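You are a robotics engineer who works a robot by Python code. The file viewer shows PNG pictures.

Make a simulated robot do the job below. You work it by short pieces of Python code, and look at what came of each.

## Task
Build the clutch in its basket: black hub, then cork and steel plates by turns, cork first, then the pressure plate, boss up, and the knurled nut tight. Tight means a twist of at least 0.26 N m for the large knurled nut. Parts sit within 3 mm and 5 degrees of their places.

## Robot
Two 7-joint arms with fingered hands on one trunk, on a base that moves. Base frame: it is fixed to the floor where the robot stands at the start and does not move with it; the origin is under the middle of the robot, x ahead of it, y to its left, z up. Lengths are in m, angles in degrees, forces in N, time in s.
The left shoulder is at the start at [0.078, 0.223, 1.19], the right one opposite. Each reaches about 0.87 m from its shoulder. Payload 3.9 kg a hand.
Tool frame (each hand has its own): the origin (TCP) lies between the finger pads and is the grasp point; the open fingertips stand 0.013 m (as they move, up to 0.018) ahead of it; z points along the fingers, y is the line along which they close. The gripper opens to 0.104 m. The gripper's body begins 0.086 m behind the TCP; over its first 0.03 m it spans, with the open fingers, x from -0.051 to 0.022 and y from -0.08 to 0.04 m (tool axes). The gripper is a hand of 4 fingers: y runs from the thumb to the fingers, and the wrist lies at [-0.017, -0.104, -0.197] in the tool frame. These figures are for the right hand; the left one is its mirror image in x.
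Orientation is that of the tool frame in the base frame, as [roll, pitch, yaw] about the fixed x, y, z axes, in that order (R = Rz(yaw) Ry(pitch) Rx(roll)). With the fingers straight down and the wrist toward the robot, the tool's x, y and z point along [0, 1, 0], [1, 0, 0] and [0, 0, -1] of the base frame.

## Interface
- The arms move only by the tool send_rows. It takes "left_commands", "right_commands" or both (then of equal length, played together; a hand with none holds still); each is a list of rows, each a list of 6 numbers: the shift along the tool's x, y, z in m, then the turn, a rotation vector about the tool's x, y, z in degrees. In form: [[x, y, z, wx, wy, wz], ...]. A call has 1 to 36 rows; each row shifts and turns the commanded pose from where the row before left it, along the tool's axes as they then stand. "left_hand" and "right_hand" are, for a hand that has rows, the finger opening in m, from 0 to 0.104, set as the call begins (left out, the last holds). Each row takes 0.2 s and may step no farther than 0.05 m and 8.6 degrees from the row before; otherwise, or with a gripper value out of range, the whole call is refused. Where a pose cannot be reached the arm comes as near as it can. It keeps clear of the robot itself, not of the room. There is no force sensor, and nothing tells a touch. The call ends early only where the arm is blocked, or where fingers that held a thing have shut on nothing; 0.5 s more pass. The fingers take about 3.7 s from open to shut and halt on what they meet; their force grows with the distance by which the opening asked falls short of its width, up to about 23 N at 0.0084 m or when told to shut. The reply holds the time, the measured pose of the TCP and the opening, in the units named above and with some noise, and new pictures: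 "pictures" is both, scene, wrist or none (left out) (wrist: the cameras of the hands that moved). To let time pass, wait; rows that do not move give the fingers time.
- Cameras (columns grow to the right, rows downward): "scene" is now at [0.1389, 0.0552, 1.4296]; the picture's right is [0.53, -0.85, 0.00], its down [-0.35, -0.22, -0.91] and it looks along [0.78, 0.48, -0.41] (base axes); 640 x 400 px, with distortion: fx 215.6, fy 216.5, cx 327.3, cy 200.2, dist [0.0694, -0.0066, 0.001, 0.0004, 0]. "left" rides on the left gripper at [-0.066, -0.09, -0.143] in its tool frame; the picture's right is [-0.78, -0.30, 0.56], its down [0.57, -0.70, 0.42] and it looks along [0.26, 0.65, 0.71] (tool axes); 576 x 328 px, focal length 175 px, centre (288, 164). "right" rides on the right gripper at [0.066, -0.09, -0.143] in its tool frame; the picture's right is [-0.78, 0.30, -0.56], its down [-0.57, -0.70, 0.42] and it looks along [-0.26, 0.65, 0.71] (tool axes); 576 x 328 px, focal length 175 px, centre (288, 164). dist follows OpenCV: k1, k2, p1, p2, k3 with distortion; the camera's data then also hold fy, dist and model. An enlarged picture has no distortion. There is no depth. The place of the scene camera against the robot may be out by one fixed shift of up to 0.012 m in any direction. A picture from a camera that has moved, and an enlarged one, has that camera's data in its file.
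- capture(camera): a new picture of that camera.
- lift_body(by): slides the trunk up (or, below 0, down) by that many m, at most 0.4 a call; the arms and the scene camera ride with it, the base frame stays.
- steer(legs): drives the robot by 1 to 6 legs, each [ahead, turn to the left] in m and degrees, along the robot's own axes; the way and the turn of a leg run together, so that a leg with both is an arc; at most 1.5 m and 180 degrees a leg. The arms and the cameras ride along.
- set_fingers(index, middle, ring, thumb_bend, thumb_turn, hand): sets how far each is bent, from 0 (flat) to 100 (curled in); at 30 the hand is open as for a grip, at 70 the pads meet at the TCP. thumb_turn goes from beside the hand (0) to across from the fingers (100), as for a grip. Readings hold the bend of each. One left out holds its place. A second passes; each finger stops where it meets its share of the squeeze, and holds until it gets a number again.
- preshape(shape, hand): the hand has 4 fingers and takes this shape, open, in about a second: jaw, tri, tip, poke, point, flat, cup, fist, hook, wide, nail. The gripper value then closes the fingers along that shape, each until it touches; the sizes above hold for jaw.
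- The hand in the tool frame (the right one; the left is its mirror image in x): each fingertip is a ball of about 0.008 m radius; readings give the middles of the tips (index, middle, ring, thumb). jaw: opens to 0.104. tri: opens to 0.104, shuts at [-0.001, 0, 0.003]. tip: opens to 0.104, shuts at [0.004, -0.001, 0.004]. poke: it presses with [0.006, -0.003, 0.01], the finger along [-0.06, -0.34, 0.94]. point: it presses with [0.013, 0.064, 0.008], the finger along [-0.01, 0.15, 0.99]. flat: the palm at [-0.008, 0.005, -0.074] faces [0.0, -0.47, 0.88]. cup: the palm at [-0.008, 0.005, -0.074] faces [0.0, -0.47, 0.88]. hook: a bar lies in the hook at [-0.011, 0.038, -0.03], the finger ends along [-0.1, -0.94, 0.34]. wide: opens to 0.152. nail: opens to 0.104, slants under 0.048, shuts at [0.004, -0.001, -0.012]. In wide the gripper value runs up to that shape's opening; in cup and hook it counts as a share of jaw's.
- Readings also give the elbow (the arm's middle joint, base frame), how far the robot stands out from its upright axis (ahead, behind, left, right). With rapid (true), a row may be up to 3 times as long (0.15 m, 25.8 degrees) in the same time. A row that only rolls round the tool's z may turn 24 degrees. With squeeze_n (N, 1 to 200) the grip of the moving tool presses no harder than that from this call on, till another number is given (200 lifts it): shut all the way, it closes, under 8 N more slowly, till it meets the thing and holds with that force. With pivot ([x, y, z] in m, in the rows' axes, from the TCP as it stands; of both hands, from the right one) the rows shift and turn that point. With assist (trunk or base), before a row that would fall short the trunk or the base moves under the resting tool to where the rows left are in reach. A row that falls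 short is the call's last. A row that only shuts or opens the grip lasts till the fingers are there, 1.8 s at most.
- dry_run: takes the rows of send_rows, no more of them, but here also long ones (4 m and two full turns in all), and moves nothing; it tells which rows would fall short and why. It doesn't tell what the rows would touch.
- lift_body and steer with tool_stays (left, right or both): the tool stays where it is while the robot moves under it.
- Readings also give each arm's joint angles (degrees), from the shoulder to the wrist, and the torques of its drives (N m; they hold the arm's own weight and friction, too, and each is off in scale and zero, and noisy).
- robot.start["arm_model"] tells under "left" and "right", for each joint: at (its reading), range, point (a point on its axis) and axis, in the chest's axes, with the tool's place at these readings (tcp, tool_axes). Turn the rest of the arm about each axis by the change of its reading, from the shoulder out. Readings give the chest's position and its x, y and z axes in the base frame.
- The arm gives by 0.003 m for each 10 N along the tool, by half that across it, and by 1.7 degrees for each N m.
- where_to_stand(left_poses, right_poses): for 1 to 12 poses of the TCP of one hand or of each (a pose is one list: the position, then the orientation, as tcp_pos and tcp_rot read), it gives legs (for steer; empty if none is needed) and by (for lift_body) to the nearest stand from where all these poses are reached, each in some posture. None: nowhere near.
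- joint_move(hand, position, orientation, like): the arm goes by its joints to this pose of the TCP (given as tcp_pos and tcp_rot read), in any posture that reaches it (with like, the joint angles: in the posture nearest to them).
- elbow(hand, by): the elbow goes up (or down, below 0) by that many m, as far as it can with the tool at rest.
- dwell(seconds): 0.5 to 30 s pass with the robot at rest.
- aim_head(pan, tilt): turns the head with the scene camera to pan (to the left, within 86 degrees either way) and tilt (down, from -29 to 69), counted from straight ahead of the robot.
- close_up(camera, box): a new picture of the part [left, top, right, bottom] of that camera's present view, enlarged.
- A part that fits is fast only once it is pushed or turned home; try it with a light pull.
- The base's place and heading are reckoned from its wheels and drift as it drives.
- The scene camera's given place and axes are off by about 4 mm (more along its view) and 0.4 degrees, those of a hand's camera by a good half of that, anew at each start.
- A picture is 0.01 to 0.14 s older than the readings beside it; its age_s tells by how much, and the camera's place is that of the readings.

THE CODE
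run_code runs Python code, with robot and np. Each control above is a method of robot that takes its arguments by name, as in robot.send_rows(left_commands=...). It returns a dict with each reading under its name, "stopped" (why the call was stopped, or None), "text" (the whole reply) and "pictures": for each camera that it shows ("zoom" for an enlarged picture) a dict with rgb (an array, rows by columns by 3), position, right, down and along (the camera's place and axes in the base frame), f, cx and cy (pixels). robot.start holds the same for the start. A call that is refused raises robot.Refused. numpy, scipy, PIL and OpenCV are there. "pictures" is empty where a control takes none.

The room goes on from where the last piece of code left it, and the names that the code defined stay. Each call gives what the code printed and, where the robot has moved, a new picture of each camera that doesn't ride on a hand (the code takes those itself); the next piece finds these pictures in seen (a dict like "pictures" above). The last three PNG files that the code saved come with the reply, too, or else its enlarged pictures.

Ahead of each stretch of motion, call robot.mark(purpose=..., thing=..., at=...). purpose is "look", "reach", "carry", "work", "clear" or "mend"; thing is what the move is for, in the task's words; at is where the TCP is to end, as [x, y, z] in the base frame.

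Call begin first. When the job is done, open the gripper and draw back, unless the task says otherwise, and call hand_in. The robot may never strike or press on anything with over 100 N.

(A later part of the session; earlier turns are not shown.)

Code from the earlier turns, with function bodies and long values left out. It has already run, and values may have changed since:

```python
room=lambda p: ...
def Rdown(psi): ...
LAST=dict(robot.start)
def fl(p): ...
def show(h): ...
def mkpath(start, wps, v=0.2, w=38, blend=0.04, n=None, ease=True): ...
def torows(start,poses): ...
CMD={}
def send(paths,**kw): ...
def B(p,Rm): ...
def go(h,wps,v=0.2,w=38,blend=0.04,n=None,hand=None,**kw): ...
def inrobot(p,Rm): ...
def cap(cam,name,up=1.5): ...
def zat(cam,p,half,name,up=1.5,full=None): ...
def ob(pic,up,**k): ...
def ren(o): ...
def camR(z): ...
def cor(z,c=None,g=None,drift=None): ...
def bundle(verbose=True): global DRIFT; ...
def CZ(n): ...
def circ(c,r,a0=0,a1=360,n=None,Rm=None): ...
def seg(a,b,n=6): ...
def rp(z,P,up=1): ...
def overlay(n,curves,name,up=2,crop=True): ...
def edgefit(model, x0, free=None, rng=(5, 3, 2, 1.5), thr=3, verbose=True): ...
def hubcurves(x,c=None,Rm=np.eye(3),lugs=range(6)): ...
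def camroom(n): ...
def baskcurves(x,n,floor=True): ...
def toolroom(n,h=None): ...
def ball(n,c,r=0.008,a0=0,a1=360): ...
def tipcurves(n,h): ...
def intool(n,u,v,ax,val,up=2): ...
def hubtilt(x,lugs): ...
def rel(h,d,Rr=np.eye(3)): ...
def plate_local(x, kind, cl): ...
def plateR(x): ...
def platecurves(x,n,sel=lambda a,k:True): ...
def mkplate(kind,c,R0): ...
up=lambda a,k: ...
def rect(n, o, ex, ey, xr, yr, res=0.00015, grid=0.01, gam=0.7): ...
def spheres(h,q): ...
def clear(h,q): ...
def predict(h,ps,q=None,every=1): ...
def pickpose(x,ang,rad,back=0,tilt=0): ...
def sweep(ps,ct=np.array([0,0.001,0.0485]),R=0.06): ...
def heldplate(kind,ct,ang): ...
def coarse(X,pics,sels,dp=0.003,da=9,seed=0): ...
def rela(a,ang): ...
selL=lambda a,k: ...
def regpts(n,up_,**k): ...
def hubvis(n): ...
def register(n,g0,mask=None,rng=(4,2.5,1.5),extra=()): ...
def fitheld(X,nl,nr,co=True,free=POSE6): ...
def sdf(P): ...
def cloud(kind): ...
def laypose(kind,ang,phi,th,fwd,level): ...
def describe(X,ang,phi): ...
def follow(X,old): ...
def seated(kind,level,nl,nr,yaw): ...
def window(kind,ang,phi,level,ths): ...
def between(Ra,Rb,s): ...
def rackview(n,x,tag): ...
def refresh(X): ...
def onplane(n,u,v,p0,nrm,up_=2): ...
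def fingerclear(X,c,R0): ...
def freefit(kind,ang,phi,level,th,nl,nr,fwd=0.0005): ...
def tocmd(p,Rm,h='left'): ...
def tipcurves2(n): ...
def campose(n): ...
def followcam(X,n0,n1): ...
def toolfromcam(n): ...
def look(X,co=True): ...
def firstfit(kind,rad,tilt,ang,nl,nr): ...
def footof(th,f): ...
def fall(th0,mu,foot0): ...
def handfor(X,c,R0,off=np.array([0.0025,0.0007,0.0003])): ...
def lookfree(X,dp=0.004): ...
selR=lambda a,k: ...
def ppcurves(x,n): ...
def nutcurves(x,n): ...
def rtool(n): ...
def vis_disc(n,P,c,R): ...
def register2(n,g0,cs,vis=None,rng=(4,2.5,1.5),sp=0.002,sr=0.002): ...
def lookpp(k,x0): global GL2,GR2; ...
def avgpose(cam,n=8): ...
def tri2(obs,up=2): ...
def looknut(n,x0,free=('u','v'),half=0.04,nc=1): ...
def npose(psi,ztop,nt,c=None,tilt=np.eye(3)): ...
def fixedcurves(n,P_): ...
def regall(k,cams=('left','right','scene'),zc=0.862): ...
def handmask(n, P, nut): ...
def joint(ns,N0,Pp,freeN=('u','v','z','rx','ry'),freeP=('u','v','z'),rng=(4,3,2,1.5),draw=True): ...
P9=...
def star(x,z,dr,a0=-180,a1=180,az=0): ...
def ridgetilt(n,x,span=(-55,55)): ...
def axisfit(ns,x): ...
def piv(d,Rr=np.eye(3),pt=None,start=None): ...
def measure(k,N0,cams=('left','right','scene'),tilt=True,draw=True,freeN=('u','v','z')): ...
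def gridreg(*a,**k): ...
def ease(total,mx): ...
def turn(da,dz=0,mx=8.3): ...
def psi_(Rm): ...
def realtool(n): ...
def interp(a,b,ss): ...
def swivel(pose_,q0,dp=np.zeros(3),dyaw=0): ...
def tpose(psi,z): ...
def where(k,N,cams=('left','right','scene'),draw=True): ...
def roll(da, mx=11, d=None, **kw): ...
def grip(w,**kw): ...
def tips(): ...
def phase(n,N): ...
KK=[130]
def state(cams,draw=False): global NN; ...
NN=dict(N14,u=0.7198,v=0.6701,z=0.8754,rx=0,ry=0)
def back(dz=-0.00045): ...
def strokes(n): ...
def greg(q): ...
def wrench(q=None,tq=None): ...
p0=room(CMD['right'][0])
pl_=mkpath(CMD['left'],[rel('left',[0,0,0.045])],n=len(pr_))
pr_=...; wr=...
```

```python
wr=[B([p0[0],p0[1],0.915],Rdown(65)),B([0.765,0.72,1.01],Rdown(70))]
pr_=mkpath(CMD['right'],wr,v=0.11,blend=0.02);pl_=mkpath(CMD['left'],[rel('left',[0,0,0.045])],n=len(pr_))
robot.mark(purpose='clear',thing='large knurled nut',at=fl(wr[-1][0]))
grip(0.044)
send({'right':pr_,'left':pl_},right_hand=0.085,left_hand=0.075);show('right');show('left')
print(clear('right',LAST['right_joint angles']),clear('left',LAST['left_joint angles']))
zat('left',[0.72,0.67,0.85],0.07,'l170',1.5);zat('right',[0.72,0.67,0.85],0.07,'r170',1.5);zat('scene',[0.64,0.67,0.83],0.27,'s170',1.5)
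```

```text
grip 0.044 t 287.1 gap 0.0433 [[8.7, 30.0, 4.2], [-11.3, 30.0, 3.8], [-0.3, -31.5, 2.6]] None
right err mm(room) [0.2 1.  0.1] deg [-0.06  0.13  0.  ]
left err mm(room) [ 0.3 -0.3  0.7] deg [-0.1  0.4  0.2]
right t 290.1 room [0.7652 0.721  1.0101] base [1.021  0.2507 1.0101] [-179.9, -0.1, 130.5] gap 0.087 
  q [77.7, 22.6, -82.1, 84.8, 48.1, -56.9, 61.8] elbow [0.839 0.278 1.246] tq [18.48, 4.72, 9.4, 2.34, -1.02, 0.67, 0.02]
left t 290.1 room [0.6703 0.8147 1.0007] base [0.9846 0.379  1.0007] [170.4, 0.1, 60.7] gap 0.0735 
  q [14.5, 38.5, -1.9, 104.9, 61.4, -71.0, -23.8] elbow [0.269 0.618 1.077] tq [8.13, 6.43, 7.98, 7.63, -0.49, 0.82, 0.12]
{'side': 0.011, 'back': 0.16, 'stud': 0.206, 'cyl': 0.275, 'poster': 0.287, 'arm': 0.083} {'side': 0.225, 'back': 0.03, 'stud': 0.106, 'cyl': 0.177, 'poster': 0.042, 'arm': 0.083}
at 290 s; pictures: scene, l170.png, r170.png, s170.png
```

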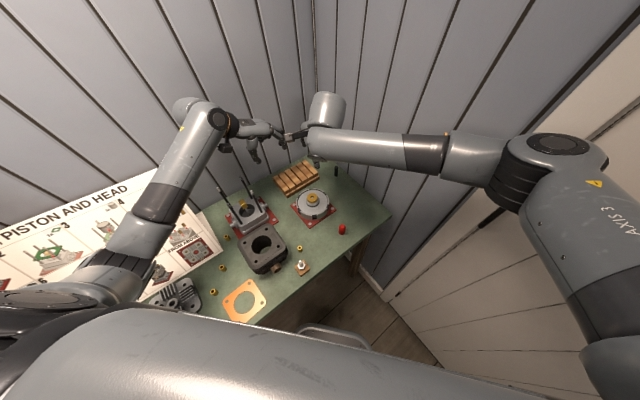

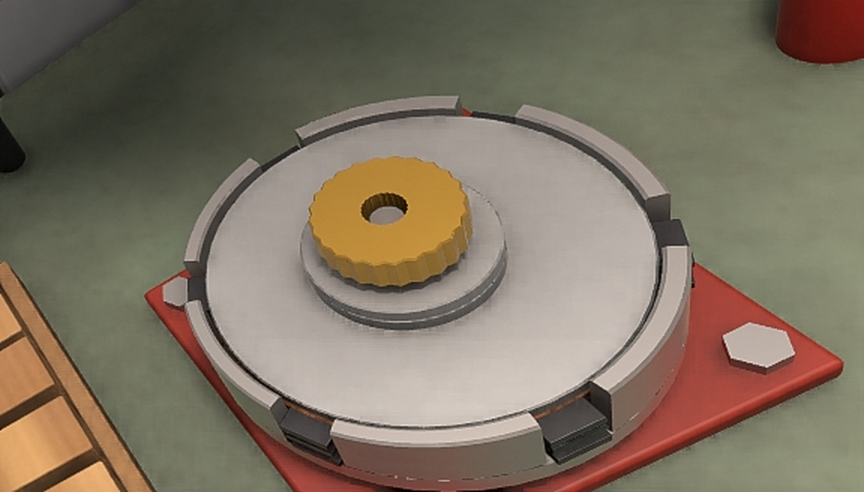

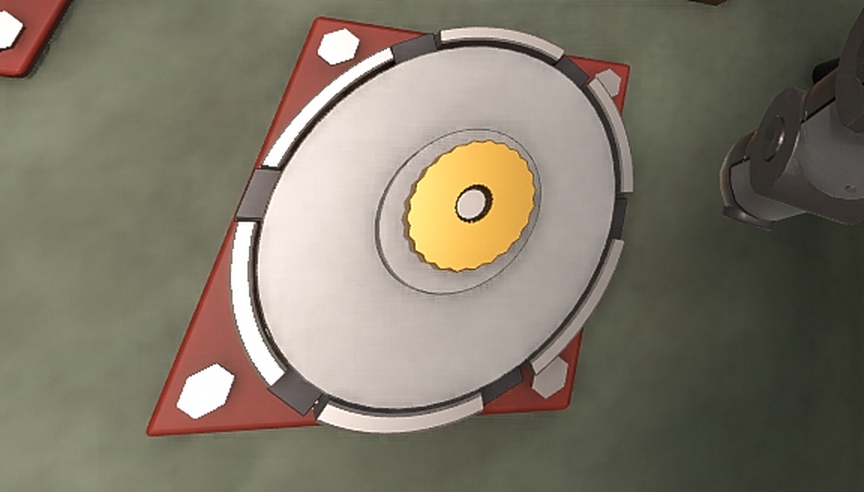

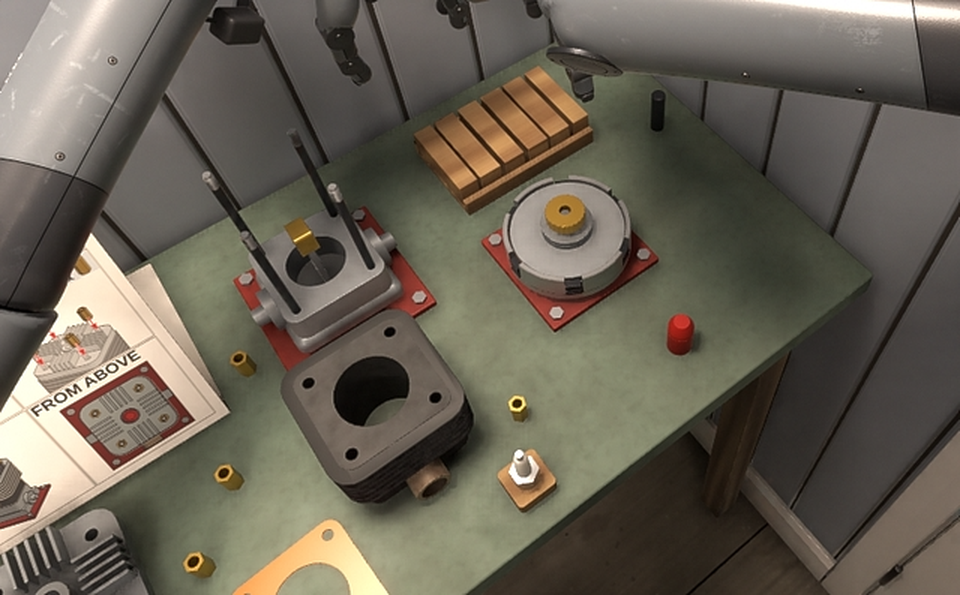

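```python
state(('left','right','scene'))
k=KK[0];Nf,Pf=joint([c+str(k) for c in 'lrs'],NN,dict(P9,z=0.8527),freeP=('u','v','z','rx','ry'),rng=(3,2,1.5),draw=False)
zat('scene',[0.72,0.67,0.845],0.07,'s171',1.5);
```

```text
159 nut z 0.8708 plate [0.7201 0.6696 0.8524] phase [(14.8, 68.4), (14.4, 38.2), (14.8, 59.2)] nut in tool [ 26.1 -63.2 139.5]
nut {'u': 0.7199, 'v': 0.6701, 'z': 0.8707, 'rx': 0.3265, 'ry': -1.1913} plate {'u': 0.7201, 'v': 0.6696, 'z': 0.8524, 'rx': -0.0523, 'ry': -0.0052} {'l159': [0.7, 1.9, -2.2], 'r159': [0.5, -0.4, -0.6], 's159': [0.3, 0.7, -0.4]} med 0.24
at 290 s; pictures: r159z.png, s159z.png, s171.png
```

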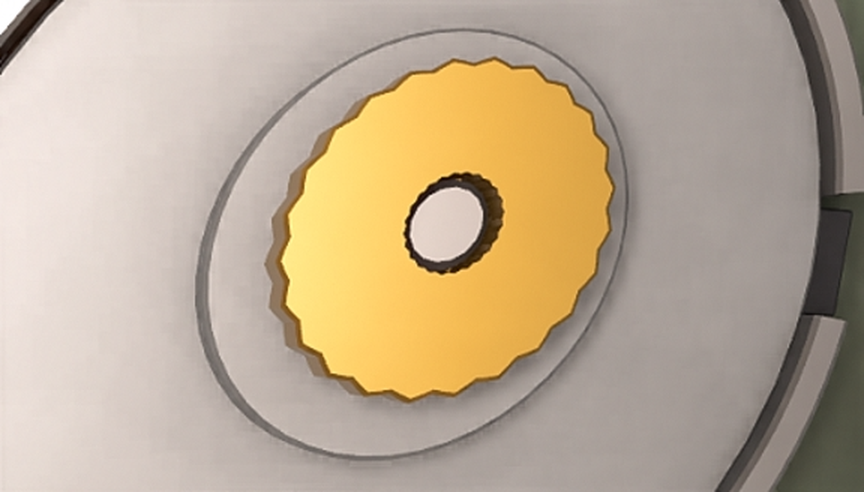

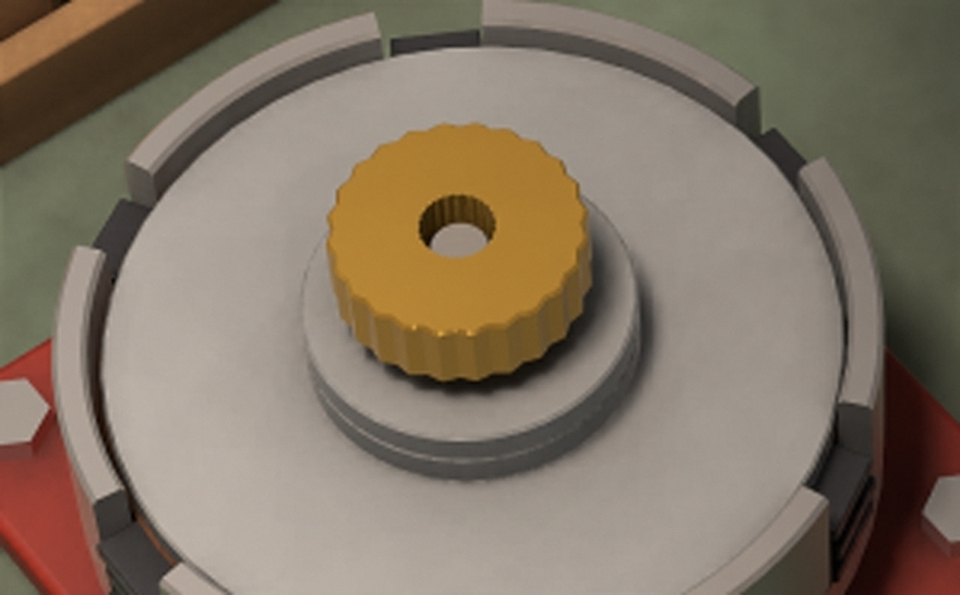

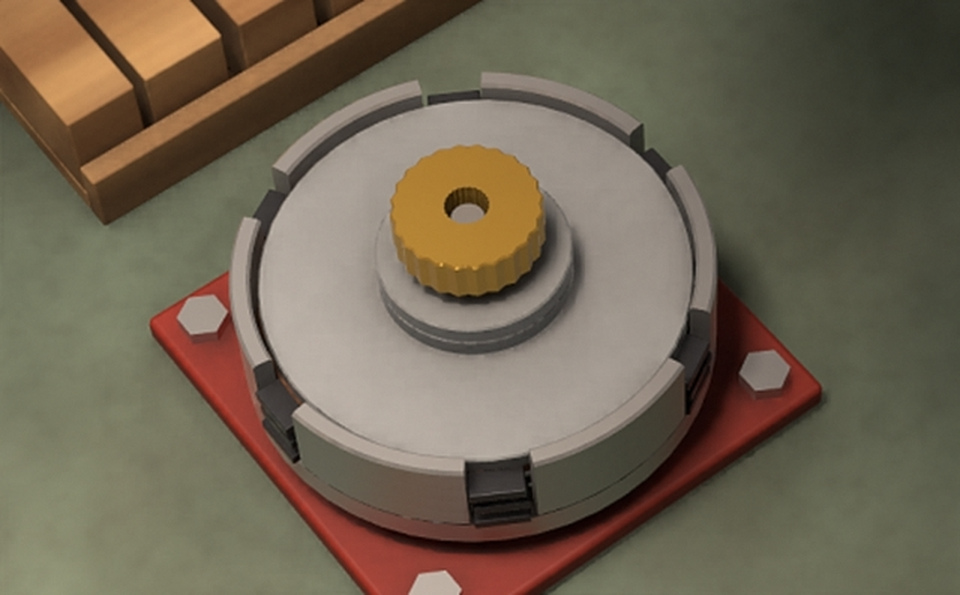

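Request:
hand_in()

```text
Handed in.
```

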